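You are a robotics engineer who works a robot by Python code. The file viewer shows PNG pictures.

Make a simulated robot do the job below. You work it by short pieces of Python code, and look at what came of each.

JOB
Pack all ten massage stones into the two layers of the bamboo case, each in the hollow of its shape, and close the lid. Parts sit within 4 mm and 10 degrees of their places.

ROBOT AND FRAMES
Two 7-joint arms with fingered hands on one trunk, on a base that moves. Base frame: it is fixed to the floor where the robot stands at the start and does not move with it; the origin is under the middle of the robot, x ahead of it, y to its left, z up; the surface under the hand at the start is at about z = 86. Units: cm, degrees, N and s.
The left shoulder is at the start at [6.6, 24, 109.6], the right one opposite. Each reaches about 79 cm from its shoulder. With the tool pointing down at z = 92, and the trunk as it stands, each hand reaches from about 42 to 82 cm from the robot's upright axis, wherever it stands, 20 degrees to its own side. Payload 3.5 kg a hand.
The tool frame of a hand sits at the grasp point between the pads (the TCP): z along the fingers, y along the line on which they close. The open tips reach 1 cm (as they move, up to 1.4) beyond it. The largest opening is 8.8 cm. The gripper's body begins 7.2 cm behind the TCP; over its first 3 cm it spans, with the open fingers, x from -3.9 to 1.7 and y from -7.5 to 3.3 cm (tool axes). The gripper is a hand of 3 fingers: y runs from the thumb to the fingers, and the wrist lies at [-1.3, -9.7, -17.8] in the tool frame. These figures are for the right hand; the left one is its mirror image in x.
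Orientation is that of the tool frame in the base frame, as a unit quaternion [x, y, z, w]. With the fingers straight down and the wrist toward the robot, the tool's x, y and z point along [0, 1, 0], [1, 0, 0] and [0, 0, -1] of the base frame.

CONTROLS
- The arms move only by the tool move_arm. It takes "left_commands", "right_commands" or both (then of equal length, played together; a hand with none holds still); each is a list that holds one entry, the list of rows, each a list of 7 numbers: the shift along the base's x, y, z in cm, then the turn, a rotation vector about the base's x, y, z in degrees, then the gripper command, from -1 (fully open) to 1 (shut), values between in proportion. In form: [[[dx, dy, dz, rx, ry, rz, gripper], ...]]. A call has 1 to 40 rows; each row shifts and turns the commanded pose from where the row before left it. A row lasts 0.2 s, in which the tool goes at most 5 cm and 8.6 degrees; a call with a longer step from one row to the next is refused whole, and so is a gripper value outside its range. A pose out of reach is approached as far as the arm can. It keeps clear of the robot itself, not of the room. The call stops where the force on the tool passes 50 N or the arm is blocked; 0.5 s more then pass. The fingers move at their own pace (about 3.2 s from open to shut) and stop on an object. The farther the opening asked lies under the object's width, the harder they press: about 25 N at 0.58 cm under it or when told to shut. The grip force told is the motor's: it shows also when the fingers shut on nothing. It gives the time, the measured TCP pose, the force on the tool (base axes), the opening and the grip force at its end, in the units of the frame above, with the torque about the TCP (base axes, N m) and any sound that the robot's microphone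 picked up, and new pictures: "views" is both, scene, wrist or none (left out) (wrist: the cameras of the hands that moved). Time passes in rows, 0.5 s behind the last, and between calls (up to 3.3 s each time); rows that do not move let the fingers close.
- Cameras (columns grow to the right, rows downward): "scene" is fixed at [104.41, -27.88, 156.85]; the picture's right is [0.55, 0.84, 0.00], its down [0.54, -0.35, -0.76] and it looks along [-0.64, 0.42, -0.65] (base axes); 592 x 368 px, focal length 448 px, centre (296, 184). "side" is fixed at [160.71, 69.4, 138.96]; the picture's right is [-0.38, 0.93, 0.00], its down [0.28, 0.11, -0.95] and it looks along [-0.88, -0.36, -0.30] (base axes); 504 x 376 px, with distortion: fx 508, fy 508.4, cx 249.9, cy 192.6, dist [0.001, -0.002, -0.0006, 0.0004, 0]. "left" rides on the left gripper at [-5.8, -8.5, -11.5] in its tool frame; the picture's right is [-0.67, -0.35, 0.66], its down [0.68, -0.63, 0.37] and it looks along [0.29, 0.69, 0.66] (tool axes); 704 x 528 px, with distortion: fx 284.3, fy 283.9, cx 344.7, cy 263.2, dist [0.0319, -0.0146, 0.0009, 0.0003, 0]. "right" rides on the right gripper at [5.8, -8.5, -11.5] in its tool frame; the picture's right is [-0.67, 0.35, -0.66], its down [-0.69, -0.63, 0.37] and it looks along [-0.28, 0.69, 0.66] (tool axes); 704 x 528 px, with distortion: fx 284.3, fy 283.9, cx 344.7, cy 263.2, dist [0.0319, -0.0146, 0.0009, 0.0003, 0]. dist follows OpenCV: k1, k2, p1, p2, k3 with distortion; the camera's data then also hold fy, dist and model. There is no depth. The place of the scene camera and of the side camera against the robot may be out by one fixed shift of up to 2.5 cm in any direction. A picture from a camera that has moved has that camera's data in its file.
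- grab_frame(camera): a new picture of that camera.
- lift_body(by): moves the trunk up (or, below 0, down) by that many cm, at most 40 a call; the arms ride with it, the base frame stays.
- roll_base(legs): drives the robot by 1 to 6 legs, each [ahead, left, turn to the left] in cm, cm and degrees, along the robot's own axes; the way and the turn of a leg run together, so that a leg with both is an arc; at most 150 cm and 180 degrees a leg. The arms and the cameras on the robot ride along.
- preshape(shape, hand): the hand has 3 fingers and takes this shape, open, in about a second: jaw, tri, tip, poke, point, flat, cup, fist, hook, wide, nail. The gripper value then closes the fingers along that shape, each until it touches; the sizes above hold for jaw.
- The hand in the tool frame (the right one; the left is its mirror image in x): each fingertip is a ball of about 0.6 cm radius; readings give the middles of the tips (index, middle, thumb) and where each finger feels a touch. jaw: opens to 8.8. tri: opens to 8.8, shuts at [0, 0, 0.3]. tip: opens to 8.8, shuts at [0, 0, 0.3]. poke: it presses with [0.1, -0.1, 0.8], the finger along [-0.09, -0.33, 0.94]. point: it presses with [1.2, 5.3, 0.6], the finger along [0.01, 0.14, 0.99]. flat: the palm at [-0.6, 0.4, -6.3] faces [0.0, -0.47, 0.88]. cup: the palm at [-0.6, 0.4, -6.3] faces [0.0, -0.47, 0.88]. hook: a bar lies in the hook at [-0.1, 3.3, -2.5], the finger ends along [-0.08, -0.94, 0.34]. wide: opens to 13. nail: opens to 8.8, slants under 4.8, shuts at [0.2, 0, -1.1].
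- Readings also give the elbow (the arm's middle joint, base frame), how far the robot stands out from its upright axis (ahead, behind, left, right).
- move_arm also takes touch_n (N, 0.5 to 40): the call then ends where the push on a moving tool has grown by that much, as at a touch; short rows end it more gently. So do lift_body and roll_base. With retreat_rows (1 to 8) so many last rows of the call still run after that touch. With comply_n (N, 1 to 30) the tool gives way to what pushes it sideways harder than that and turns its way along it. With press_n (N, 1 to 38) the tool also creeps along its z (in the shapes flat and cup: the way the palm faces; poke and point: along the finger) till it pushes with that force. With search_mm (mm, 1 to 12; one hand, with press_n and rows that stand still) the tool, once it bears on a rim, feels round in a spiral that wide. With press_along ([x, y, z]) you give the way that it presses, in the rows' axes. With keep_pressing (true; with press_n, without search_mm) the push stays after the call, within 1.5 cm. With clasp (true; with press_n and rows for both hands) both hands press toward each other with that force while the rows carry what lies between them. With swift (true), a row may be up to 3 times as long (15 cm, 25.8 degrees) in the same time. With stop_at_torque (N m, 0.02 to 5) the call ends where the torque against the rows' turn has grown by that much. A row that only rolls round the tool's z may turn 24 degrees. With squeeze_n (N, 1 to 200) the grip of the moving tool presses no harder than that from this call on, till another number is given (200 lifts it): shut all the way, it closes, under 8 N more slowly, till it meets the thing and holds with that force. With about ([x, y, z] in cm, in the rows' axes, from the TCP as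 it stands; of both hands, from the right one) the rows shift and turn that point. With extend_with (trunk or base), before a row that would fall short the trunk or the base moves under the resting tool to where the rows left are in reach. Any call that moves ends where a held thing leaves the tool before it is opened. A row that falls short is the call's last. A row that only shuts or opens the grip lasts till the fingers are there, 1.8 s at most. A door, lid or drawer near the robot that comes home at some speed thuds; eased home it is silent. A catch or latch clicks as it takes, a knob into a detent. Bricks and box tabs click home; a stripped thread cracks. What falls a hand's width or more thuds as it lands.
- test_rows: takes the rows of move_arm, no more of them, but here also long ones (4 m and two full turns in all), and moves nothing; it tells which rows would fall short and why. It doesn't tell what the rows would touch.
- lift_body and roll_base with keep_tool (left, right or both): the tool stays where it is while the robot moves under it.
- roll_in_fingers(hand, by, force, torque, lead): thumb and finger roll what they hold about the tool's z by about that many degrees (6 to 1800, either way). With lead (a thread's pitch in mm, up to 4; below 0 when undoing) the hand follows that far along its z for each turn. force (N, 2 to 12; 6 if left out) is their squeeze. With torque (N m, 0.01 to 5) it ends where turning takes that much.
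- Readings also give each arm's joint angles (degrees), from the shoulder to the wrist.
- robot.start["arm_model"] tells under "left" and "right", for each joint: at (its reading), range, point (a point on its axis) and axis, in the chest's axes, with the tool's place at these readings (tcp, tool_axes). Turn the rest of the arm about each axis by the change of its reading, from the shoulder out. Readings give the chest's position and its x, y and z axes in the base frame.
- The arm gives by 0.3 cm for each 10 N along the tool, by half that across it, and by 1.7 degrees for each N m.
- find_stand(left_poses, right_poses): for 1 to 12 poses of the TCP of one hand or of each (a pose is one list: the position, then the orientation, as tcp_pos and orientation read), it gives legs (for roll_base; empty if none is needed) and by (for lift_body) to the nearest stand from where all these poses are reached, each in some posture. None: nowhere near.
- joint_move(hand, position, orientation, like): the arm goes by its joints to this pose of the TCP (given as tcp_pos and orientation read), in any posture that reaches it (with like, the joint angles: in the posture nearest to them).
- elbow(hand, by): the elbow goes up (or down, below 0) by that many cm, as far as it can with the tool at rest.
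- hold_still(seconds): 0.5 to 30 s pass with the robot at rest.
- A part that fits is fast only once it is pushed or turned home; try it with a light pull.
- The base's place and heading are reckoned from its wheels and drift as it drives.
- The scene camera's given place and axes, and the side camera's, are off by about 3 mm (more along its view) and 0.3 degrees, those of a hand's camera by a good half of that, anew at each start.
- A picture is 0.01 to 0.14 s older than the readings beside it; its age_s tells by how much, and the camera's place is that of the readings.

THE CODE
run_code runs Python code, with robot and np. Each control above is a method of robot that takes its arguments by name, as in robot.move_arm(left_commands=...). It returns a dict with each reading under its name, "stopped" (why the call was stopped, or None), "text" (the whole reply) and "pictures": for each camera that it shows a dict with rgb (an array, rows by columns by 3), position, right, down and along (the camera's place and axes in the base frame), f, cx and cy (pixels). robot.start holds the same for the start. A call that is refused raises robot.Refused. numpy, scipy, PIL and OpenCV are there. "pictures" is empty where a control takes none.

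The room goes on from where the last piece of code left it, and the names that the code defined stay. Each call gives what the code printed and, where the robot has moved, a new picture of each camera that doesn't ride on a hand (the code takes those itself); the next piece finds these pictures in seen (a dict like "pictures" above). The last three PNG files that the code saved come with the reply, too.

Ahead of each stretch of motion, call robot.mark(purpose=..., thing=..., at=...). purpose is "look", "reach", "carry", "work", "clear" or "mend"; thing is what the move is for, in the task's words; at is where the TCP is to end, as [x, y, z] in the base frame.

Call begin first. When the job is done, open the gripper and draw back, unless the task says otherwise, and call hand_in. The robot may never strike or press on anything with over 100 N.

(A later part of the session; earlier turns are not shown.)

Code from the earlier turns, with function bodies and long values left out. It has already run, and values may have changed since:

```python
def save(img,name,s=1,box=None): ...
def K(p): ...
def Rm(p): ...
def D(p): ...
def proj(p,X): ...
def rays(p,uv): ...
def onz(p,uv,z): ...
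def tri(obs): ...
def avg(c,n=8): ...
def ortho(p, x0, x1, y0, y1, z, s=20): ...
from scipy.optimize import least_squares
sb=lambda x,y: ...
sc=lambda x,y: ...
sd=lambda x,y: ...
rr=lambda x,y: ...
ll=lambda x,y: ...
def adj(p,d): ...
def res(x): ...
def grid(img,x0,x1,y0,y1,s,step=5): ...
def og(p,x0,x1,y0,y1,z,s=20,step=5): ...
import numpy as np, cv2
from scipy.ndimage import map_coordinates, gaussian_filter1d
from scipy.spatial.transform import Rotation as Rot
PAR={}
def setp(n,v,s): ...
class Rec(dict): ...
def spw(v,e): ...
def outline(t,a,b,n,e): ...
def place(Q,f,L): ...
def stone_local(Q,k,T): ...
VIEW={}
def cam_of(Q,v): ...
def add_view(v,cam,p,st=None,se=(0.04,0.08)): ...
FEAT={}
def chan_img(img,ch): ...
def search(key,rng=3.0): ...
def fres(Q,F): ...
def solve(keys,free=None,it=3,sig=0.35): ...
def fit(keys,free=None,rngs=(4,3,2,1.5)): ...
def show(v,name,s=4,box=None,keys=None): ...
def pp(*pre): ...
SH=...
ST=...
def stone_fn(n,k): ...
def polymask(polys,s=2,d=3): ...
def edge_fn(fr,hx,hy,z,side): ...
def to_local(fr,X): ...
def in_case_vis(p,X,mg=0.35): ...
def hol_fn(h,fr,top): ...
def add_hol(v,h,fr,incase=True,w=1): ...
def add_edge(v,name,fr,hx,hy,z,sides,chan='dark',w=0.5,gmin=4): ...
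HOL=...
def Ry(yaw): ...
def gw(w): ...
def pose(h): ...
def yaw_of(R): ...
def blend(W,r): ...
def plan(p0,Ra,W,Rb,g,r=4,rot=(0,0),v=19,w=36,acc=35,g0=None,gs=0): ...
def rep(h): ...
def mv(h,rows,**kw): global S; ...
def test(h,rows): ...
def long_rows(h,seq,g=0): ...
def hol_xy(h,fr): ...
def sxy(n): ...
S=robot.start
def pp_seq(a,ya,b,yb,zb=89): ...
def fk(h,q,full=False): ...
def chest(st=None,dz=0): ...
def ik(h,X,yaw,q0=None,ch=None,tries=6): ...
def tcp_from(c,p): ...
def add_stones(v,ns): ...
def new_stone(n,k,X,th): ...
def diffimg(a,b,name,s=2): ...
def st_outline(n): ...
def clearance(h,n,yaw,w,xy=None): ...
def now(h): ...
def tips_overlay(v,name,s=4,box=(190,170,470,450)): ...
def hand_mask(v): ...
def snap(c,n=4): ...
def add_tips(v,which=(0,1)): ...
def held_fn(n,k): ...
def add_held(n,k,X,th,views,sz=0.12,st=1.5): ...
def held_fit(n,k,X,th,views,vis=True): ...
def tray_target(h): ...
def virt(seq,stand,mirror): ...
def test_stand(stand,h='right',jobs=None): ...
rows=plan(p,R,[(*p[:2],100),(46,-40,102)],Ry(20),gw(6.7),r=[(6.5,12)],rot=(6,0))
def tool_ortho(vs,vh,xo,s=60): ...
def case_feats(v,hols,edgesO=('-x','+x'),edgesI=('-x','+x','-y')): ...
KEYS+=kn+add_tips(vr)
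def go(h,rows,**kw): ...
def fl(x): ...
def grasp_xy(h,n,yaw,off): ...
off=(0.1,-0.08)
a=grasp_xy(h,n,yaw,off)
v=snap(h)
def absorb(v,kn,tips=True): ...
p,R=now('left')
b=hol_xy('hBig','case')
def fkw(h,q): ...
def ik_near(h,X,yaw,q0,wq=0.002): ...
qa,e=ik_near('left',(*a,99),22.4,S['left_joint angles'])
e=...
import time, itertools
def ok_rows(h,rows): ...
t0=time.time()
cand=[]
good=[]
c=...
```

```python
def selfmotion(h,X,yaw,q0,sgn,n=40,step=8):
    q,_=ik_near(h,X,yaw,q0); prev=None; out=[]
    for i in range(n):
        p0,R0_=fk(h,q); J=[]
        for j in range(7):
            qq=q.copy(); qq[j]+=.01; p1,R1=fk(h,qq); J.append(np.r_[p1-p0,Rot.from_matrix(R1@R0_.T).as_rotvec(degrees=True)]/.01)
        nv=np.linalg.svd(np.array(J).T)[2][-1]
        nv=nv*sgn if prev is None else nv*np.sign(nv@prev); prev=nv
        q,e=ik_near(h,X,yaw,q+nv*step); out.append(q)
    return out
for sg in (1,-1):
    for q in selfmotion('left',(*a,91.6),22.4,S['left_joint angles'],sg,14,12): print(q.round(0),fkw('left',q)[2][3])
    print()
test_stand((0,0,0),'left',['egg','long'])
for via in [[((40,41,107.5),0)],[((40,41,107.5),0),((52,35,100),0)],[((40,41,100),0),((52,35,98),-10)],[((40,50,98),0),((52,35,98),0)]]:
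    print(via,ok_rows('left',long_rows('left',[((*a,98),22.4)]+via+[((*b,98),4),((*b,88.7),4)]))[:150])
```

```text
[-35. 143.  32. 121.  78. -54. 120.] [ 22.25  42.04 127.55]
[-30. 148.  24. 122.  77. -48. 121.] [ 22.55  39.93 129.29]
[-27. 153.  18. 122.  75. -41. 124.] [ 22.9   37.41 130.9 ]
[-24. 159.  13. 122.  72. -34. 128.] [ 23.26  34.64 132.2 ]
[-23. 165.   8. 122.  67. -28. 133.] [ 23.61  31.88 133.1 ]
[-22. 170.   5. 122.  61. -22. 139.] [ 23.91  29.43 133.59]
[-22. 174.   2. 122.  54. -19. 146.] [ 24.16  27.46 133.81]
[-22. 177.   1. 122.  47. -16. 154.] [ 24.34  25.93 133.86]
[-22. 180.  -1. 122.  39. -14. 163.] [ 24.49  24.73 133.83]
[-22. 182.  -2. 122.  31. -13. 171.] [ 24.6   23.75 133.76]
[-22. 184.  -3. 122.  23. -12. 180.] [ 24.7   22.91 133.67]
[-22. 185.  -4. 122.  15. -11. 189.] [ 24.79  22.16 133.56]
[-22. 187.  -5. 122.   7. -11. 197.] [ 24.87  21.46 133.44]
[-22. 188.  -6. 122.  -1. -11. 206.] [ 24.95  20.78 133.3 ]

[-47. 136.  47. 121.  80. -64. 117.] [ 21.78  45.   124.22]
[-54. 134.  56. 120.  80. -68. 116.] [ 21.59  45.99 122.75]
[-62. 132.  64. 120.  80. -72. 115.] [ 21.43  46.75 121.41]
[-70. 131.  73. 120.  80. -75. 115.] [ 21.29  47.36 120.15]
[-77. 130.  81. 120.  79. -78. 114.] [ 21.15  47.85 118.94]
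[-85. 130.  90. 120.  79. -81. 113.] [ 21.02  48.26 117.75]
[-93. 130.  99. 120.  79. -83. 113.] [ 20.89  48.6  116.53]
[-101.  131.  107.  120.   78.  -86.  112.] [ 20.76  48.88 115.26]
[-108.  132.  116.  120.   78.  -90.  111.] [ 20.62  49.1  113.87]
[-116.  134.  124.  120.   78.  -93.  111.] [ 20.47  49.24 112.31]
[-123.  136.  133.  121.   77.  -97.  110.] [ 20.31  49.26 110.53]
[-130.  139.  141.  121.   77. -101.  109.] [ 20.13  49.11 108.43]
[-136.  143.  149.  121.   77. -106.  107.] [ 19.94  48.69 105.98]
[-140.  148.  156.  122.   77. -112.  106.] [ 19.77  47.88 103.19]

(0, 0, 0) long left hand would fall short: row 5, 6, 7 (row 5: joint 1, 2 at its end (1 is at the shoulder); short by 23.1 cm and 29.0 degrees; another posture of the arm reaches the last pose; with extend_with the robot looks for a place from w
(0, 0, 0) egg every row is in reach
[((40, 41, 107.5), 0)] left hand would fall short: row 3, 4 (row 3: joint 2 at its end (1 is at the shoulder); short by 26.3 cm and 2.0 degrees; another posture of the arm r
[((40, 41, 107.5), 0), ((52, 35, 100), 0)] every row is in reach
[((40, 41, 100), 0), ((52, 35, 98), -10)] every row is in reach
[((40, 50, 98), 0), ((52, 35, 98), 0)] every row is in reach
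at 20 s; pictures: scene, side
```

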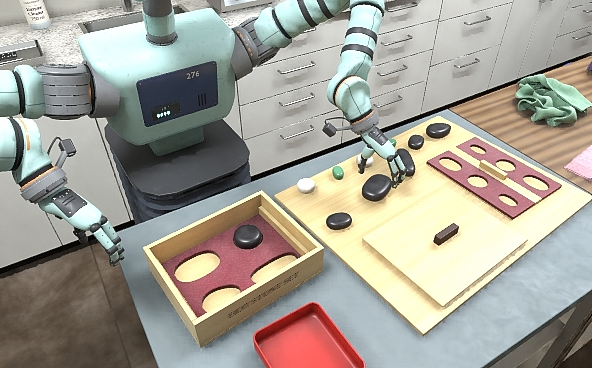

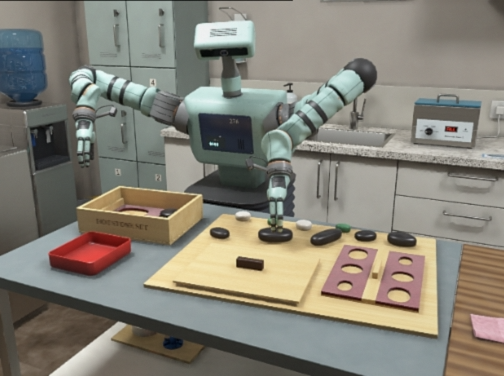

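```python
res_=[]
for A_,ya in [((*a,99),22.4),((*a,102),22.4),((*a,102),10),((*a,102),0),((46,31,102),4),((44,32,102),4),((44,32,102),-10)]:
    qa,e=ik_near('left',A_,ya,S['left_joint angles'])
    for B_,yb in [((*b,101),4),((48,5,101),4),((48,15,101),4)]:
        for g in ([113,23,-86,96,128,-63,138],[85,20,-60,100,100,-70,120],[60,20,-45,100,80,-80,110]):
            qb,e=ik_near('left',B_,yb,g); Xs=[];tl=[];yy=[]
            for t in np.linspace(0,1,21):
                X_,R_,pts=fkw('left',qa+(qb-qa)*t); Xs.append(X_); tl.append(np.degrees(np.arccos(np.clip(-R_.as_matrix()[2,2],-1,1)))); yy.append(yaw_of(R_)[0])
            Xs=np.array(Xs); Lp=np.linalg.norm(np.diff(Xs,axis=0),axis=1).sum()+np.linalg.norm(np.array(B_)-[*b,101])
            print(np.array(A_),ya,qa[:3].round(0),np.array(B_),qb.round(0),'len %.0f tilt %.0f yaw %.0f zmin %.1f ymax %.1f'%(Lp,max(tl),max(yy),Xs[:,2].min(),Xs[:,1].max()))
```

```text
.  119.  106. -121.  134.] len 69 tilt 25 yaw 46 zmin 97.1 ymax 41.1
[48.73 30.24 99.  ] 22.4 [-30. 133.  42.] [ 48  15 101] [119.  73. -92. 128.  98. -88. 116.] len 64 tilt 21 yaw 38 zmin 99.0 ymax 39.3
[48.73 30.24 99.  ] 22.4 [-30. 133.  42.] [ 48  15 101] [  97.   70.  -66.  128.  102. -106.  119.] len 65 tilt 16 yaw 39 zmin 98.9 ymax 39.7
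[48.73 30.24 99.  ] 22.4 [-30. 133.  42.] [ 48  15 101] [  86.   65.  -52.  128.  105. -119.  121.] len 67 tilt 14 yaw 40 zmin 98.5 ymax 40.2
[ 48.73  30.24 102.  ] 22.4 [-27. 132.  44.] [ 46.57 -13.67 101.  ] [137.  18. -97.  89. 113. -87. 130.] len 72 tilt 54 yaw 46 zmin 99.7 ymax 41.0
[ 48.73  30.24 102.  ] 22.4 [-27. 132.  44.] [ 46.57 -13.67 101.  ] [ 123.   18.  -81.   89.  108. -108.  137.] len 76 tilt 47 yaw 50 zmin 97.6 ymax 42.7
[ 48.73  30.24 102.  ] 22.4 [-27. 132.  44.] [ 46.57 -13.67 101.  ] [ 113.   15.  -70.   89.  106. -123.  141.] len 80 tilt 43 yaw 52 zmin 95.8 ymax 43.9
[ 48.73  30.24 102.  ] 22.4 [-27. 132.  44.] [ 48   5 101] [128.  53. -97. 119. 102. -88. 127.] len 64 tilt 33 yaw 41 zmin 99.7 ymax 38.9
[ 48.73  30.24 102.  ] 22.4 [-27. 132.  44.] [ 48   5 101] [ 110.   52.  -76.  119.  104. -108.  131.] len 67 tilt 27 yaw 43 zmin 98.8 ymax 39.9
[ 48.73  30.24 102.  ] 22.4 [-27. 132.  44.] [ 48   5 101] [ 100.   49.  -65.  119.  106. -121.  134.] len 69 tilt 25 yaw 44 zmin 97.9 ymax 40.6
[ 48.73  30.24 102.  ] 22.4 [-27. 132.  44.] [ 48  15 101] [119.  73. -92. 128.  98. -88. 116.] len 64 tilt 20 yaw 37 zmin 99.8 ymax 38.8
[ 48.73  30.24 102.  ] 22.4 [-27. 132.  44.] [ 48  15 101] [  97.   70.  -66.  128.  102. -106.  119.] len 65 tilt 16 yaw 38 zmin 99.6 ymax 39.3
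[ 48.73  30.24 102.  ] 22.4 [-27. 132.  44.] [ 48  15 101] [  86.   65.  -52.  128.  105. -119.  121.] len 66 tilt 14 yaw 39 zmin 99.2 ymax 39.8
[ 48.73  30.24 102.  ] 10 [-29. 127.  47.] [ 46.57 -13.67 101.  ] [137.  18. -97.  89. 113. -87. 130.] len 70 tilt 54 yaw 36 zmin 99.6 ymax 40.0
[ 48.73  30.24 102.  ] 10 [-29. 127.  47.] [ 46.57 -13.67 101.  ] [ 123.   18.  -81.   89.  108. -108.  137.] len 74 tilt 48 yaw 40 zmin 97.4 ymax 41.8
[ 48.73  30.24 102.  ] 10 [-29. 127.  47.] [ 46.57 -13.67 101.  ] [ 113.   15.  -70.   89.  106. -123.  141.] len 78 tilt 44 yaw 43 zmin 95.5 ymax 43.1
[ 48.73  30.24 102.  ] 10 [-29. 127.  47.] [ 48   5 101] [128.  53. -97. 119. 102. -88. 127.] len 62 tilt 33 yaw 31 zmin 99.5 ymax 37.7
[ 48.73  30.24 102.  ] 10 [-29. 127.  47.] [ 48   5 101] [ 110.   52.  -76.  119.  104. -108.  131.] len 64 tilt 28 yaw 33 zmin 98.6 ymax 38.8
[ 48.73  30.24 102.  ] 10 [-29. 127.  47.] [ 48   5 101] [ 100.   49.  -65.  119.  106. -121.  134.] len 66 tilt 25 yaw 35 zmin 97.7 ymax 39.6
[ 48.73  30.24 102.  ] 10 [-29. 127.  47.] [ 48  15 101] [119.  73. -92. 128.  98. -88. 116.] len 60 tilt 20 yaw 27 zmin 99.5 ymax 37.4
[ 48.73  30.24 102.  ] 10 [-29. 127.  47.] [ 48  15 101] [  97.   70.  -66.  128.  102. -106.  119.] len 62 tilt 16 yaw 29 zmin 99.3 ymax 38.1
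[ 48.73  30.24 102.  ] 10 [-29. 127.  47.] [ 48  15 101] [  86.   65.  -52.  128.  105. -119.  121.] len 64 tilt 14 yaw 30 zmin 98.9 ymax 38.7
[ 48.73  30.24 102.  ] 0 [-32. 124.  49.] [ 46.57 -13.67 101.  ] [137.  18. -97.  89. 113. -87. 130.] len 69 tilt 55 yaw 29 zmin 99.5 ymax 39.6
[ 48.73  30.24 102.  ] 0 [-32. 124.  49.] [ 46.57 -13.67 101.  ] [ 123.   18.  -81.   89.  108. -108.  137.] len 73 tilt 49 yaw 32 zmin 97.3 ymax 41.3
[ 48.73  30.24 102.  ] 0 [-32. 124.  49.] [ 46.57 -13.67 101.  ] [ 113.   15.  -70.   89.  106. -123.  141.] len 76 tilt 45 yaw 35 zmin 95.2 ymax 42.6
[ 48.73  30.24 102.  ] 0 [-32. 124.  49.] [ 48   5 101] [128.  53. -97. 119. 102. -88. 127.] len 60 tilt 34 yaw 23 zmin 99.4 ymax 36.9
[ 48.73  30.24 102.  ] 0 [-32. 124.  49.] [ 48   5 101] [ 110.   52.  -76.  119.  104. -108.  131.] len 63 tilt 28 yaw 26 zmin 98.3 ymax 38.1
[ 48.73  30.24 102.  ] 0 [-32. 124.  49.] [ 48   5 101] [ 100.   49.  -65.  119.  106. -121.  134.] len 65 tilt 26 yaw 28 zmin 97.4 ymax 38.8
[ 48.73  30.24 102.  ] 0 [-32. 124.  49.] [ 48  15 101] [119.  73. -92. 128.  98. -88. 116.] len 59 tilt 20 yaw 20 zmin 99.3 ymax 36.6
[ 48.73  30.24 102.  ] 0 [-32. 124.  49.] [ 48  15 101] [  97.   70.  -66.  128.  102. -106.  119.] len 60 tilt 16 yaw 22 zmin 99.1 ymax 37.4
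[ 48.73  30.24 102.  ] 0 [-32. 124.  49.] [ 48  15 101] [  86.   65.  -52.  128.  105. -119.  121.] len 62 tilt 15 yaw 23 zmin 98.6 ymax 38.1
[ 46  31 102] 4 [-28. 119.  49.] [ 46.57 -13.67 101.  ] [137.  18. -97.  89. 113. -87. 130.] len 64 tilt 54 yaw 27 zmin 99.6 ymax 37.5
[ 46  31 102] 4 [-28. 119.  49.] [ 46.57 -13.67 101.  ] [ 123.   18.  -81.   89.  108. -108.  137.] len 67 tilt 48 yaw 31 zmin 97.6 ymax 39.1
[ 46  31 102] 4 [-28. 119.  49.] [ 46.57 -13.67 101.  ] [ 113.   15.  -70.   89.  106. -123.  141.] len 71 tilt 44 yaw 34 zmin 95.7 ymax 40.5
[ 46  31 102] 4 [-28. 119.  49.] [ 48   5 101] [128.  53. -97. 119. 102. -88. 127.] len 56 tilt 33 yaw 22 zmin 99.4 ymax 35.4
[ 46  31 102] 4 [-28. 119.  49.] [ 48   5 101] [ 110.   52.  -76.  119.  104. -108.  131.] len 58 tilt 28 yaw 25 zmin 98.4 ymax 36.5
[ 46  31 102] 4 [-28. 119.  49.] [ 48   5 101] [ 100.   49.  -65.  119.  106. -121.  134.] len 60 tilt 26 yaw 27 zmin 97.6 ymax 37.4
[ 46  31 102] 4 [-28. 119.  49.] [ 48  15 101] [119.  73. -92. 128.  98. -88. 116.] len 55 tilt 20 yaw 19 zmin 99.3 ymax 35.0
[ 46  31 102] 4 [-28. 119.  49.] [ 48  15 101] [  97.   70.  -66.  128.  102. -106.  119.] len 56 tilt 16 yaw 21 zmin 99.1 ymax 35.9
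[ 46  31 102] 4 [-28. 119.  49.] [ 48  15 101] [  86.   65.  -52.  128.  105. -119.  121.] len 58 tilt 14 yaw 23 zmin 98.7 ymax 36.7
[ 44  32 102] 4 [-28. 113.  51.] [ 46.57 -13.67 101.  ] [137.  18. -97.  89. 113. -87. 130.] len 61 tilt 54 yaw 24 zmin 99.5 ymax 36.5
[ 44  32 102] 4 [-28. 113.  51.] [ 46.57 -13.67 101.  ] [ 123.   18.  -81.   89.  108. -108.  137.] len 64 tilt 48 yaw 28 zmin 97.6 ymax 38.1
[ 44  32 102] 4 [-28. 113.  51.] [ 46.57 -13.67 101.  ] [ 113.   15.  -70.   89.  106. -123.  141.] len 68 tilt 44 yaw 31 zmin 95.8 ymax 39.4
[ 44  32 102] 4 [-28. 113.  51.] [ 48   5 101] [128.  53. -97. 119. 102. -88. 127.] len 54 tilt 33 yaw 19 zmin 99.3 ymax 34.6
[ 44  32 102] 4 [-28. 113.  51.] [ 48   5 101] [ 110.   52.  -76.  119.  104. -108.  131.] len 56 tilt 28 yaw 22 zmin 98.4 ymax 35.7
[ 44  32 102] 4 [-28. 113.  51.] [ 48   5 101] [ 100.   49.  -65.  119.  106. -121.  134.] len 58 tilt 26 yaw 24 zmin 97.6 ymax 36.5
[ 44  32 102] 4 [-28. 113.  51.] [ 48  15 101] [119.  73. -92. 128.  98. -88. 116.] len 52 tilt 20 yaw 16 zmin 99.1 ymax 34.1
[ 44  32 102] 4 [-28. 113.  51.] [ 48  15 101] [  97.   70.  -66.  128.  102. -106.  119.] len 54 tilt 16 yaw 18 zmin 99.0 ymax 35.1
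[ 44  32 102] 4 [-28. 113.  51.] [ 48  15 101] [  86.   65.  -52.  128.  105. -119.  121.] len 56 tilt 15 yaw 20 zmin 98.6 ymax 36.0
[ 44  32 102] -10 [-29. 110.  52.] [ 46.57 -13.67 101.  ] [137.  18. -97.  89. 113. -87. 130.] len 60 tilt 55 yaw 13 zmin 99.5 ymax 36.0
[ 44  32 102] -10 [-29. 110.  52.] [ 46.57 -13.67 101.  ] [ 123.   18.  -81.   89.  108. -108.  137.] len 62 tilt 49 yaw 17 zmin 97.5 ymax 37.4
[ 44  32 102] -10 [-29. 110.  52.] [ 46.57 -13.67 101.  ] [ 113.   15.  -70.   89.  106. -123.  141.] len 66 tilt 46 yaw 20 zmin 95.6 ymax 38.7
[ 44  32 102] -10 [-29. 110.  52.] [ 48   5 101] [128.  53. -97. 119. 102. -88. 127.] len 53 tilt 33 yaw 8 zmin 99.1 ymax 34.0
[ 44  32 102] -10 [-29. 110.  52.] [ 48   5 101] [ 110.   52.  -76.  119.  104. -108.  131.] len 54 tilt 28 yaw 11 zmin 98.0 ymax 34.9
[ 44  32 102] -10 [-29. 110.  52.] [ 48   5 101] [ 100.   49.  -65.  119.  106. -121.  134.] len 56 tilt 27 yaw 14 zmin 97.2 ymax 35.7
[ 44  32 102] -10 [-29. 110.  52.] [ 48  15 101] [119.  73. -92. 128.  98. -88. 116.] len 51 tilt 20 yaw 5 zmin 98.7 ymax 33.5
[ 44  32 102] -10 [-29. 110.  52.] [ 48  15 101] [  97.   70.  -66.  128.  102. -106.  119.] len 53 tilt 16 yaw 8 zmin 98.6 ymax 34.4
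[ 44  32 102] -10 [-29. 110.  52.] [ 48  15 101] [  86.   65.  -52.  128.  105. -119.  121.] len 54 tilt 15 yaw 11 zmin 98.1 ymax 35.2
at 20 s; pictures: none, as the robot has not moved
```

```python
def true_pose(v):
    t,R=tcp_from(VIEW[v]['cam'],VIEW[v]['p']); e=np.array([PAR['%s.e%d'%(v,i)] for i in range(6)])
    return t+e[:3],Rot.from_rotvec(e[3:],degrees=True)*R
def grasp(h,v,n,yaw,off,w,dz,sq):
    p,R=true_pose(v); a=grasp_xy(h,n,yaw,off); z=PAR['board.z']+dz
    rows=plan(p,R,[(*a,z)],Ry(yaw),gw(w),v=8,acc=25)+[[0,0,0,0,0,0,1]]
    print('target',a,z,yaw); go(h,rows,squeeze_n=sq)
yaw=PAR['sBig.th']-90
grasp('left',v,'sBig',yaw,off,7.2,1.95,16)
def after_grasp(h,n,others):
    v=snap(h); vs=snap('scene'); kn=add_stones(v,others)
    if kn: fit(kn,lambda q:q.startswith(v+'.'),(4,2)); pp(v)
    k=ST[n][0]; nm='G'+v
    X,th=held_fit(nm,k,[*sxy(n),PAR['board.z']+PAR[k+'.h']],PAR[n+'.th'],[v,vs],False)
    p,R=true_pose(v); o=R.inv().apply(X-p); dth=th-yaw_of(R)[0]; print('tcp',p,yaw_of(R),'in hand',o,dth)
    show(v,'a.png',3,(230,150,530,450) if h=='left' else (160,150,460,450))
    return v,o,dth
v,o,dth=after_grasp('left','sBig',['sOvA','sLong','sOvB'])
```

```text
target [48.79 30.25] 88.91960924258822 22.375998518532356
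left t=22.4 pos [48.64 30.39 88.96] ypr [22.43  0.13 -0.22] F [-0.1, -0.4, 0.3] T [0.01, 0.02, -0.07] w 5.12 grip 16.3 stop None
   tips [[-0.56, 3.11, 0.21], [0.87, 3.17, 0.32], [-0.06, -3.36, 0.31]] q [-45.1, 140.6, 38.8, 121.4, 72.5, -57.7, 123.8] {'left_touch': [[-0.51, 2.86, 0.25], [0.89, 2.62, 0.33], [0.04, -3.0, 0.28]], "left joints allow a turn about the tool's z of": [40.0, -40.0]}
left14 e0=-0.04(0.01) e1=-0.01(0.01) e2=-0.13(0.01) e3=0.02(0.04) e4=0.04(0.07) e5=0.05(0.03)
held med 0.1567226515031255 [('left14', 74), ('scene15', 41)]
Gleft14 x=48.71(0.01) y=30.32(0.01) z=88.29(0.02) th=114.53(0.46) p=-0.58(0.51) r=-2.14(0.61)
tcp [48.72 30.35 88.91] [22.36  0.06 -0.12] in hand [-0.02 -0.02  0.62] 92.1643348712674
at 22 s; pictures: scene, side, a.png
```

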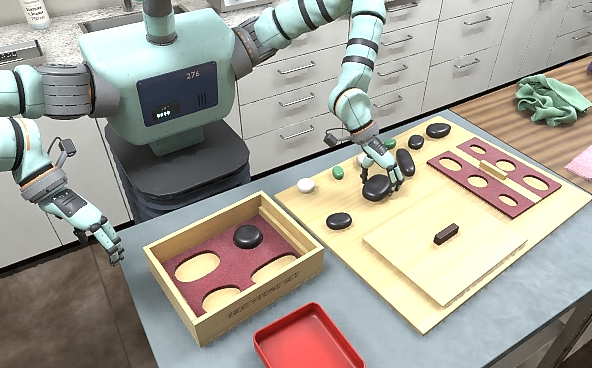

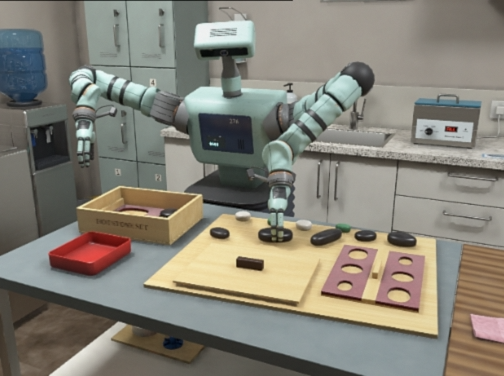

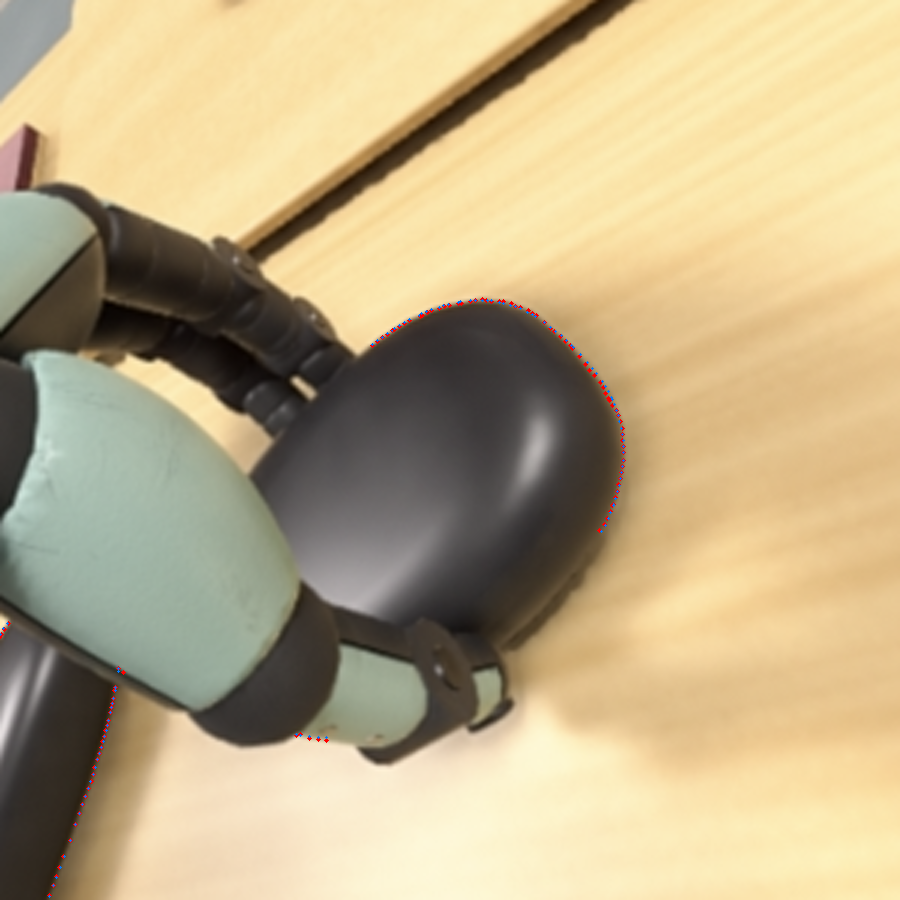

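```python
h='left'; b=hol_xy('hBig','case'); yb=PAR['case.th']+90-dth; tb=b-Ry(yb).apply(o)[:2]
robot.mark(purpose='carry',thing='big oval massage stone',at=fl([*tb,88.7]))
p,R=true_pose(v)
go(h,plan(p,R,[(*p[:2],94),(45.5,30.5,100)],Ry(yb),1,r=4,rot=(2.5,0)))
assert S['left_finger_force']>10 and S['left_gripper_width']>4.8
qb,e=ik_near('left',(48,14,100),yb,[103,67,-73,127,101,-101,120]); print(qb,e)
S=robot.joint_move(hand='left',position=[48,14,100],orientation=[float(q) for q in Ry(yb).as_quat()],like=fl(qb)); rep(h)
p,R=now(h)
rows=plan(p,R,[(*tb,97.5),(*tb,90.4)],Ry(yb),1,r=[(5,3)],rot=(0,6))
print(ok_rows(h,rows))
v=snap(h); save(VIEW[v]['p']['rgb'],'a.png',1.5)
```

```text
left t=24.1 pos [45.55 30.56 99.97] ypr [ 2.27 -0.16 -0.33] F [0.4, -0.5, -2.5] T [0.02, -0.01, -0.02] w 5.12 grip 15.9 stop None
   tips [[-0.56, 3.11, 0.21], [1.0, 3.12, 0.34], [-0.06, -3.36, 0.31]] q [-21.9, 119.3, 39.3, 127.1, 97.1, -63.6, 80.2] {'left_touch': [[-0.29, 2.85, 0.3], [0.92, 2.73, 0.2], [0.02, -3.01, 0.27]], "left joints allow a turn about the tool's z of": [70.0, -70.0]}
[ 101.4    69.37  -72.62  128.16   98.27 -100.28  117.07] 9.84608470707061e-05
Traceback (most recent call last):
  File "code31", line 8, in <module>
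    S=robot.joint_move(hand='left',position=[48,14,100],orientation=[float(q) for q in Ry(yb).as_quat()],like=fl(qb)); rep(h)
Refused: it found no way there; nothing moved
at 24 s; pictures: scene, side
```

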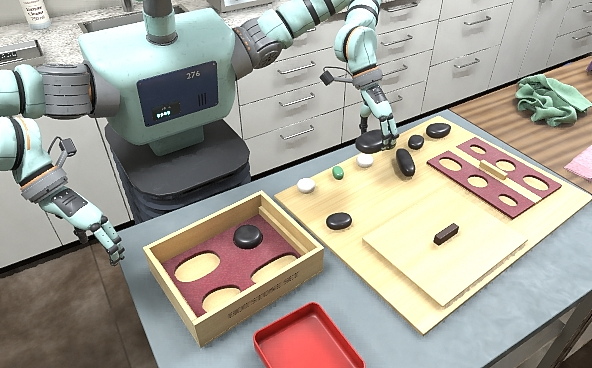

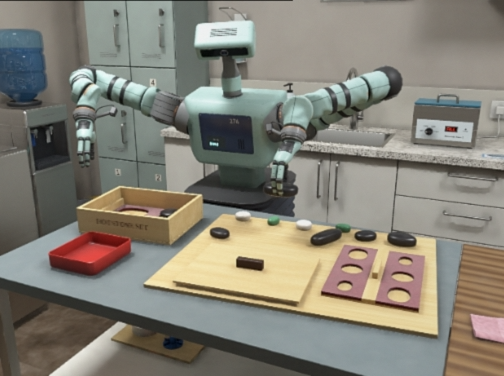

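```python
qa=np.array(S['left_joint angles']); CAND=[]
def jpath(qa,qb):
    Xs=[];tl=[];yy=[]
    for t in np.linspace(0,1,21):
        X_,R_,pts=fkw('left',qa+(qb-qa)*t); Xs.append(X_); tl.append(np.degrees(np.arccos(np.clip(-R_.as_matrix()[2,2],-1,1)))); yy.append(yaw_of(R_)[0])
    Xs=np.array(Xs); return 'len %.0f tilt %.0f yaw %.0f zmin %.1f ymax %.1f xmax %.1f'%(np.linalg.norm(np.diff(Xs,axis=0),axis=1).sum(),max(tl),max(yy),Xs[:,2].min(),Xs[:,1].max(),Xs[:,0].max())
for B_ in [(*tb,101),(48,5,101),(48,14,100),(49,22,100),(50,28,100)]:
    for g in ([113,50,-86,110,110,-80,125],[85,55,-60,115,100,-100,115],[65,60,-40,120,100,-110,105]):
        qb,e=ik_near('left',B_,yb,g); print(np.array(B_),qb.round(0),jpath(qa,qb)); CAND.append((B_,qb))
for sg in (1,-1):
    for q in selfmotion('left',(45.5,30.5,100),yb,qa,sg,10,14): print(q.round(0),fkw('left',q)[2][3])
    print()
for via in [[],[((42,34,100),0),((52,30,99),0)],[((42,37,100),0),((52,33,99),0)],[((45,38,100),-10),((52,33,99),-10)],[((42,31,100),-10),((52,30,99),-10)]]:
    print(via,ok_rows('left',long_rows('left',via+[((*tb,98),yb),((*tb,88.7),yb)],1))[:150])
```

```text
[ 46.59 -13.64 101.  ] [130.  19. -91.  90. 110. -94. 131.] len 61 tilt 49 yaw 26 zmin 98.7 ymax 36.2 xmax 55.2
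[ 46.59 -13.64 101.  ] [ 115.   17.  -74.   90.  105. -117.  137.] len 65 tilt 43 yaw 30 zmin 96.5 ymax 37.8 xmax 55.7
[ 46.59 -13.64 101.  ] [ 108.   14.  -65.   89.  104. -129.  140.] len 68 tilt 40 yaw 33 zmin 95.0 ymax 38.9 xmax 55.7
[ 48   5 101] [122.  54. -90. 120. 101. -93. 126.] len 35 tilt 30 yaw 20 zmin 98.8 ymax 34.2 xmax 49.9
[ 48   5 101] [ 103.   50.  -68.  120.  104. -115.  130.] len 38 tilt 25 yaw 24 zmin 97.7 ymax 35.4 xmax 49.7
[ 48   5 101] [  95.   47.  -58.  119.  106. -127.  134.] len 40 tilt 23 yaw 26 zmin 96.9 ymax 36.2 xmax 49.5
[ 48  14 100] [114.  71. -88. 128.  96. -89. 116.] len 25 tilt 19 yaw 17 zmin 98.3 ymax 34.0 xmax 48.3
[ 48  14 100] [  91.   66.  -60.  128.  100. -110.  119.] len 27 tilt 15 yaw 20 zmin 97.9 ymax 35.0 xmax 48.2
[ 48  14 100] [  81.   61.  -47.  127.  103. -123.  121.] len 29 tilt 14 yaw 21 zmin 97.4 ymax 35.8 xmax 48.1
[ 49  22 100] [109.  85. -87. 129.  94. -81.  99.] len 18 tilt 12 yaw 14 zmin 98.7 ymax 34.4 xmax 49.0
[ 49  22 100] [ 81.  80. -53. 128.  98. -99. 101.] len 19 tilt 8 yaw 15 zmin 99.0 ymax 35.2 xmax 49.0
[ 49  22 100] [  67.   72.  -34.  127.  100. -114.  103.] len 21 tilt 7 yaw 17 zmin 98.7 ymax 36.1 xmax 49.0
[ 50  28 100] [106.  94. -87. 125.  94. -74.  85.] len 14 tilt 7 yaw 12 zmin 99.2 ymax 35.4 xmax 50.0
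[ 50  28 100] [ 76.  90. -51. 124.  96. -87.  86.] len 15 tilt 5 yaw 12 zmin 99.7 ymax 35.8 xmax 50.0
[ 50  28 100] [  56.   78.  -24.  123.   99. -105.   88.] len 17 tilt 4 yaw 14 zmin 99.6 ymax 36.9 xmax 50.0
[-32. 118.  49. 126.  97. -65.  79.] [ 14.27  49.83 122.82]
[-41. 117.  59. 126.  96. -67.  79.] [ 14.35  50.09 122.15]
[-51. 117.  69. 125.  96. -69.  79.] [ 14.42  50.29 121.6 ]
[-61. 117.  79. 125.  95. -70.  80.] [ 14.49  50.45 121.11]
[-71. 117.  89. 125.  95. -71.  80.] [ 14.55  50.6  120.64]
[-80. 117.  99. 125.  94. -73.  80.] [ 14.61  50.73 120.18]
[-90. 117. 109. 125.  94. -74.  80.] [ 14.68  50.86 119.69]
[-100.  117.  119.  125.   93.  -75.   80.] [ 14.76  50.99 119.14]
[-110.  118.  128.  126.   93.  -77.   80.] [ 14.86  51.13 118.48]
[-119.  119.  138.  126.   92.  -79.   80.] [ 14.99  51.28 117.63]

[-14. 122.  29. 127.  97. -59.  78.] [ 14.03  48.83 124.87]
[ -6. 126.  20. 127.  97. -54.  78.] [ 13.85  47.78 126.6 ]
[ -1. 131.  12. 128.  97. -47.  77.] [ 13.67  46.02 128.95]
[  2. 139.   5. 128.  98. -38.  75.] [ 13.61  43.45 131.57]
[  3. 147.   0. 128.  99. -28.  72.] [ 13.77  40.29 133.99]
[  2. 154.  -4. 128. 101. -19.  68.] [ 14.12  36.93 135.85]
[  2. 160.  -6. 128. 107. -12.  62.] [ 14.54  34.21 136.93]
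[  1. 164.  -8. 128. 115.  -8.  53.] [ 14.83  32.56 137.42]
[  1. 166.  -9. 128. 125.  -6.  43.] [ 15.01  31.65 137.64]
[  0. 167.  -9. 128. 134.  -5.  34.] [ 15.12  31.1  137.75]

[] left hand would fall short: row 1, 2 (row 1: joint 1, 2 at its end (1 is at the shoulder); short by 27.2 cm and 0.0 degrees; another posture of the ar
[((42, 34, 100), 0), ((52, 30, 99), 0)] left hand would fall short: row 3, 4 (row 3: joint 1, 2 at its end (1 is at the shoulder); short by 29.1 cm and 1.0 degrees; another posture of the ar
[((42, 37, 100), 0), ((52, 33, 99), 0)] every row is in reach
[((45, 38, 100), -10), ((52, 33, 99), -10)] every row is in reach
[((42, 31, 100), -10), ((52, 30, 99), -10)] every row is in reach
at 24 s; pictures: scene, side
```

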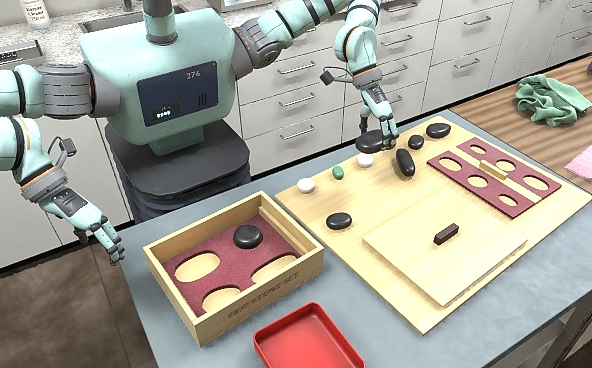

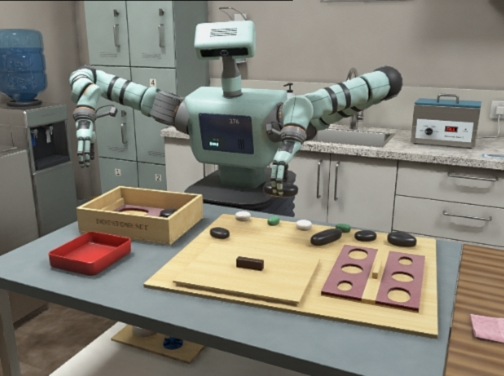

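```python
done=False
for i in (10,11,13,14):
    B_,qb=CAND[i]
    try:
        S=robot.joint_move(hand='left',position=fl(B_),orientation=[float(q) for q in Ry(yb).as_quat()],like=fl(qb)); rep(h); done=True; print(i); break
    except robot.Refused as e: print(i,e)
if done:
    p,R=now(h)
    rows=plan(p,R,[(*tb,97.5),(*tb,90.4)],Ry(yb),1,r=[(5,3)],rot=(0,6))
    print(ok_rows(h,rows))
    v=snap(h); save(VIEW[v]['p']['rgb'],'a.png',1.5)
```

```text
10 it found no way there; nothing moved
11 it found no way there; nothing moved
13 it found no way there; nothing moved
14 it found no way there; nothing moved
at 24 s; pictures: scene, side
```

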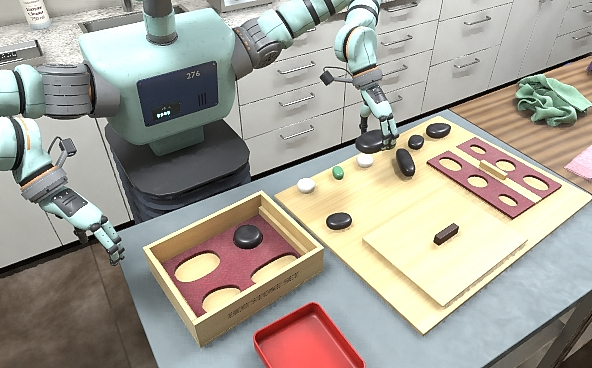

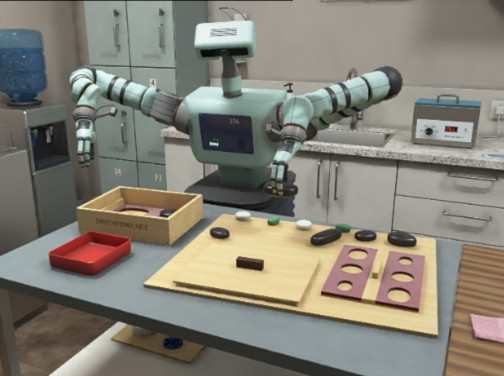

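```python
src4=r'''
KY=0.45
def plan4(p0,Ra,W,g,r=5,v=19,acc=35,g0=None,gs=0):
    y0=yaw_of(Ra)[0]; Wp=[np.r_[p0,y0*KY]]+[np.r_[w[:3],w[3]*KY] for w in W]; out=[Wp[0]]
    for i in range(1,len(Wp)-1):
        ri=r[i-1] if hasattr(r,'__len__') else r; ra,rb=ri if hasattr(ri,'__len__') else (ri,ri)
        a=Wp[i-1]-Wp[i]; b=Wp[i+1]-Wp[i]; la,lb=np.linalg.norm(a),np.linalg.norm(b)
        p=Wp[i]+a/la*min(ra,la*(1 if i==1 else .5)); q=Wp[i]+b/lb*min(rb,lb*(1 if i==len(Wp)-2 else .5))
        for t in np.linspace(0,1,25): out.append((1-t)**2*p+2*t*(1-t)*Wp[i]+t*t*q)
    out.append(Wp[-1]); out=np.array(out)
    L=np.r_[0,np.cumsum(np.linalg.norm(np.diff(out,axis=0),axis=1))]+np.arange(len(out))*1e-9
    s=np.linspace(0,L[-1],600); X=np.array([np.interp(s,L,out[:,i]) for i in range(4)]).T
    dX=np.diff(X,axis=0); dq=np.maximum(np.linalg.norm(dX[:,:3],axis=1),np.abs(dX[:,3])/KY*v/40); q=np.r_[0,np.cumsum(dq)]; qm=(q[1:]+q[:-1])/2
    kap=np.linalg.norm(np.gradient(gaussian_filter1d(dX[:,:3]/dq[:,None],8,axis=0),qm,axis=0),axis=1)
    vm=np.minimum(v,np.sqrt(1.6*acc/np.maximum(kap,1e-6))); vm=np.minimum(vm,np.sqrt(2*acc*qm)); vm=np.minimum(vm,np.sqrt(1.4*acc*(q[-1]-qm)))
    for i in range(1,len(vm)): vm[i]=min(vm[i],np.sqrt(vm[i-1]**2+2*acc*dq[i]))
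    for i in range(len(vm)-2,-1,-1): vm[i]=min(vm[i],np.sqrt(vm[i+1]**2+2*acc*dq[i]))
    t=np.r_[0,np.cumsum(dq/vm)]; n=max(1,int(np.ceil(t[-1]/0.2))); tt=np.linspace(0,t[-1],n+1)
    Xr=np.array([np.interp(tt,t,X[:,i]) for i in range(4)]).T; sr=np.interp(tt,t,s)
    Rs=[Ra]+[Ry(y/KY) for y in Xr[1:,3]]
    return [[*map(float,Xr[i+1,:3]-Xr[i,:3]),*map(float,(Rs[i+1]*Rs[i].inv()).as_rotvec(degrees=True)),float(g if (g0 is None or sr[i]>=gs) else g0)] for i in range(n)]
def plen(rows): return float(np.linalg.norm(np.array(rows)[:,:3],axis=1).sum())
'''
exec(src4)
p,R=now(h); out=[]
for (X,Y),yw,(X2,Y2) in itertools.product([(45.5,31),(44,31),(43,31),(44,33),(45.5,33),(43,33),(46,35)],(-5,-12,-20),[(50,29),(52,26),(51,22)]):
    rows=plan4(p,R,[(X,Y,100,yw),(X2,Y2,99.5,yw),(*tb,97.5,yb),(*tb,90.4,yb)],1,r=[1.5,6,(5,3)])
    out.append((len(rows),round(plen(rows),1),X,Y,yw,X2,Y2,ok_rows(h,rows).startswith('every')))
for o_ in sorted(out):
    if o_[-1]: print(o_)
```

```text
(21, 55.1, 43, 31, -20, 51, 22, True)
(21, 56.5, 44, 33, -20, 51, 22, True)
(21, 56.7, 44, 33, -12, 50, 29, True)
(21, 56.9, 43, 33, -12, 51, 22, True)
(21, 57.3, 44, 33, -12, 52, 26, True)
(21, 57.8, 43, 33, -12, 50, 29, True)
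(21, 58.4, 43, 33, -12, 52, 26, True)
(22, 56.3, 43, 31, -20, 50, 29, True)
(22, 56.7, 43, 31, -20, 52, 26, True)
(22, 57.0, 44, 33, -20, 50, 29, True)
(22, 57.3, 43, 33, -20, 51, 22, True)
(22, 57.6, 44, 33, -20, 52, 26, True)
(22, 58.2, 43, 33, -20, 50, 29, True)
(22, 58.8, 43, 33, -20, 52, 26, True)
(22, 59.5, 46, 35, -20, 52, 26, True)
at 24 s; pictures: scene, side
```

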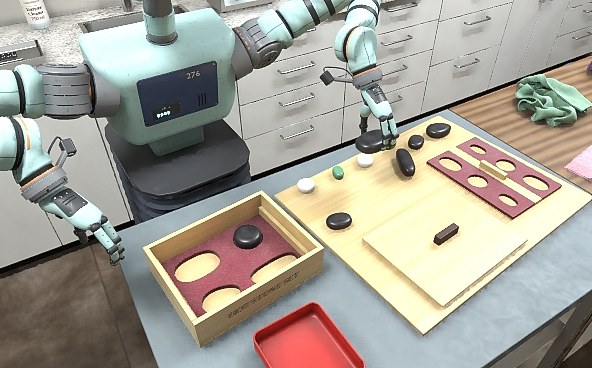

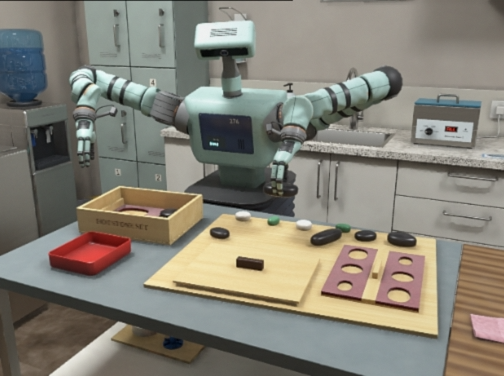

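```python
tb2=tb+[0.3,0.0]
rows=plan4(p,R,[(44,33,100,-18),(50,29,99.5,-18),(*tb2,98,yb),(*tb2,90.4,yb)],1,r=[1.5,6,(4,2.5)])
go(h,rows)
def hover_fit(h,k,hol,fr,o,dth,hols=(),views=('right','scene'),edges=True):
    v=snap(h); vv=[snap(c) for c in views]
    for q in [v]+[u for u in vv if VIEW[u]['cam'] in('left','right')]:
        kn=[]
        for hh in hols: kn+=add_hol(q,hh,fr)
        if edges: kn+=add_edge(q,'caseO','case','case.ox','case.oy','case.top',['-x','+x']+(['-y'] if q==v and h=='left' else []))+add_edge(q,'caseI','case','case.ix','case.iy','case.top',['-x','+x','-y'])
        r=fit(kn,lambda n:n.startswith(q+'.'),(3,2,1.5)); print('med %.2f'%r,end=' '); pp(q)
    p,R=true_pose(v); X0=p+R.apply(o)
    X,th=held_fit('H'+v,k,X0,yaw_of(R)[0]+dth,[v]+vv)
    tgt=np.r_[hol_xy(hol,fr),PAR[fr+'.foam']-PAR[HOL[hol][1]+'.dep']+PAR[k+'.h']]
    dt=(PAR[fr+'.th']+90-th+90)%180-90 if SH[k][1] else 0
    print('tcp',p,yaw_of(R),'pred',X0,'seen',X,'target',tgt,'delta',tgt-X,'dth %.2f (pred %.2f)'%(dt,(PAR[fr+'.th']+90-yaw_of(R)[0]-dth+90)%180-90))
    for q,nm in zip([v]+vv,'abc'):
        c=proj(cam_of(PAR,q),X)[0].astype(int); w=45 if VIEW[q]['cam']=='scene' else 150; im=VIEW[q]['p']['rgb']
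        show(q,nm+'.png',10 if w==45 else 3,(max(0,c[0]-w),max(0,c[1]-w),min(im.shape[1],c[0]+w),min(im.shape[0],c[1]+w)))
    return v,tgt-X,dt
v,d,dt=hover_fit(h,'big','hBig','case',o,dth,['hEgg'])
```

```text
left t=29.6 pos [ 46.7  -13.83  90.27] ypr [1.78 0.24 0.41] F [0.8, 0.1, -2.6] T [-0.01, 0.02, 0.04] w 5.12 grip 16.2 stop None
   tips [[-0.56, 3.11, 0.21], [1.0, 3.12, 0.34], [-0.06, -3.36, 0.31]] q [100.2, 11.1, -75.2, 90.4, 89.7, -117.4, 139.3] {'left_touch': [[-0.44, 2.85, 0.32], [0.91, 2.71, 0.28], [-0.07, -3.02, 0.32]], "left joints allow a turn about the tool's z of": [160.0, -30.0]}
med 0.25 left16 e0=-0.01(0.01) e1=-0.02(0.00) e2=-0.13(0.02) e3=-0.08(0.06) e4=0.28(0.05) e5=0.04(0.03)
med 0.14 right17 e0=-0.01(0.01) e1=0.02(0.01) e2=0.04(0.03) e3=0.00(0.05) e4=0.01(0.06) e5=0.05(0.04)
held med 0.2405703917965758 [('left16', 60), ('right17', 52), ('scene18', 50)]
Hleft16 x=46.74(0.01) y=-13.88(0.01) z=89.74(0.02) th=92.28(0.31) p=-1.11(0.39) r=-2.33(0.62)
tcp [ 46.78 -13.88  90.34] [1.74 0.33 0.49] pred [ 46.76 -13.9   89.71] seen [ 46.74 -13.88  89.74] target [ 46.57 -13.67  88.1 ] delta [-0.17  0.22 -1.63] dth 1.78 (pred 0.16)
at 30 s; pictures: scene, side, a.png, b.png, c.png
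```

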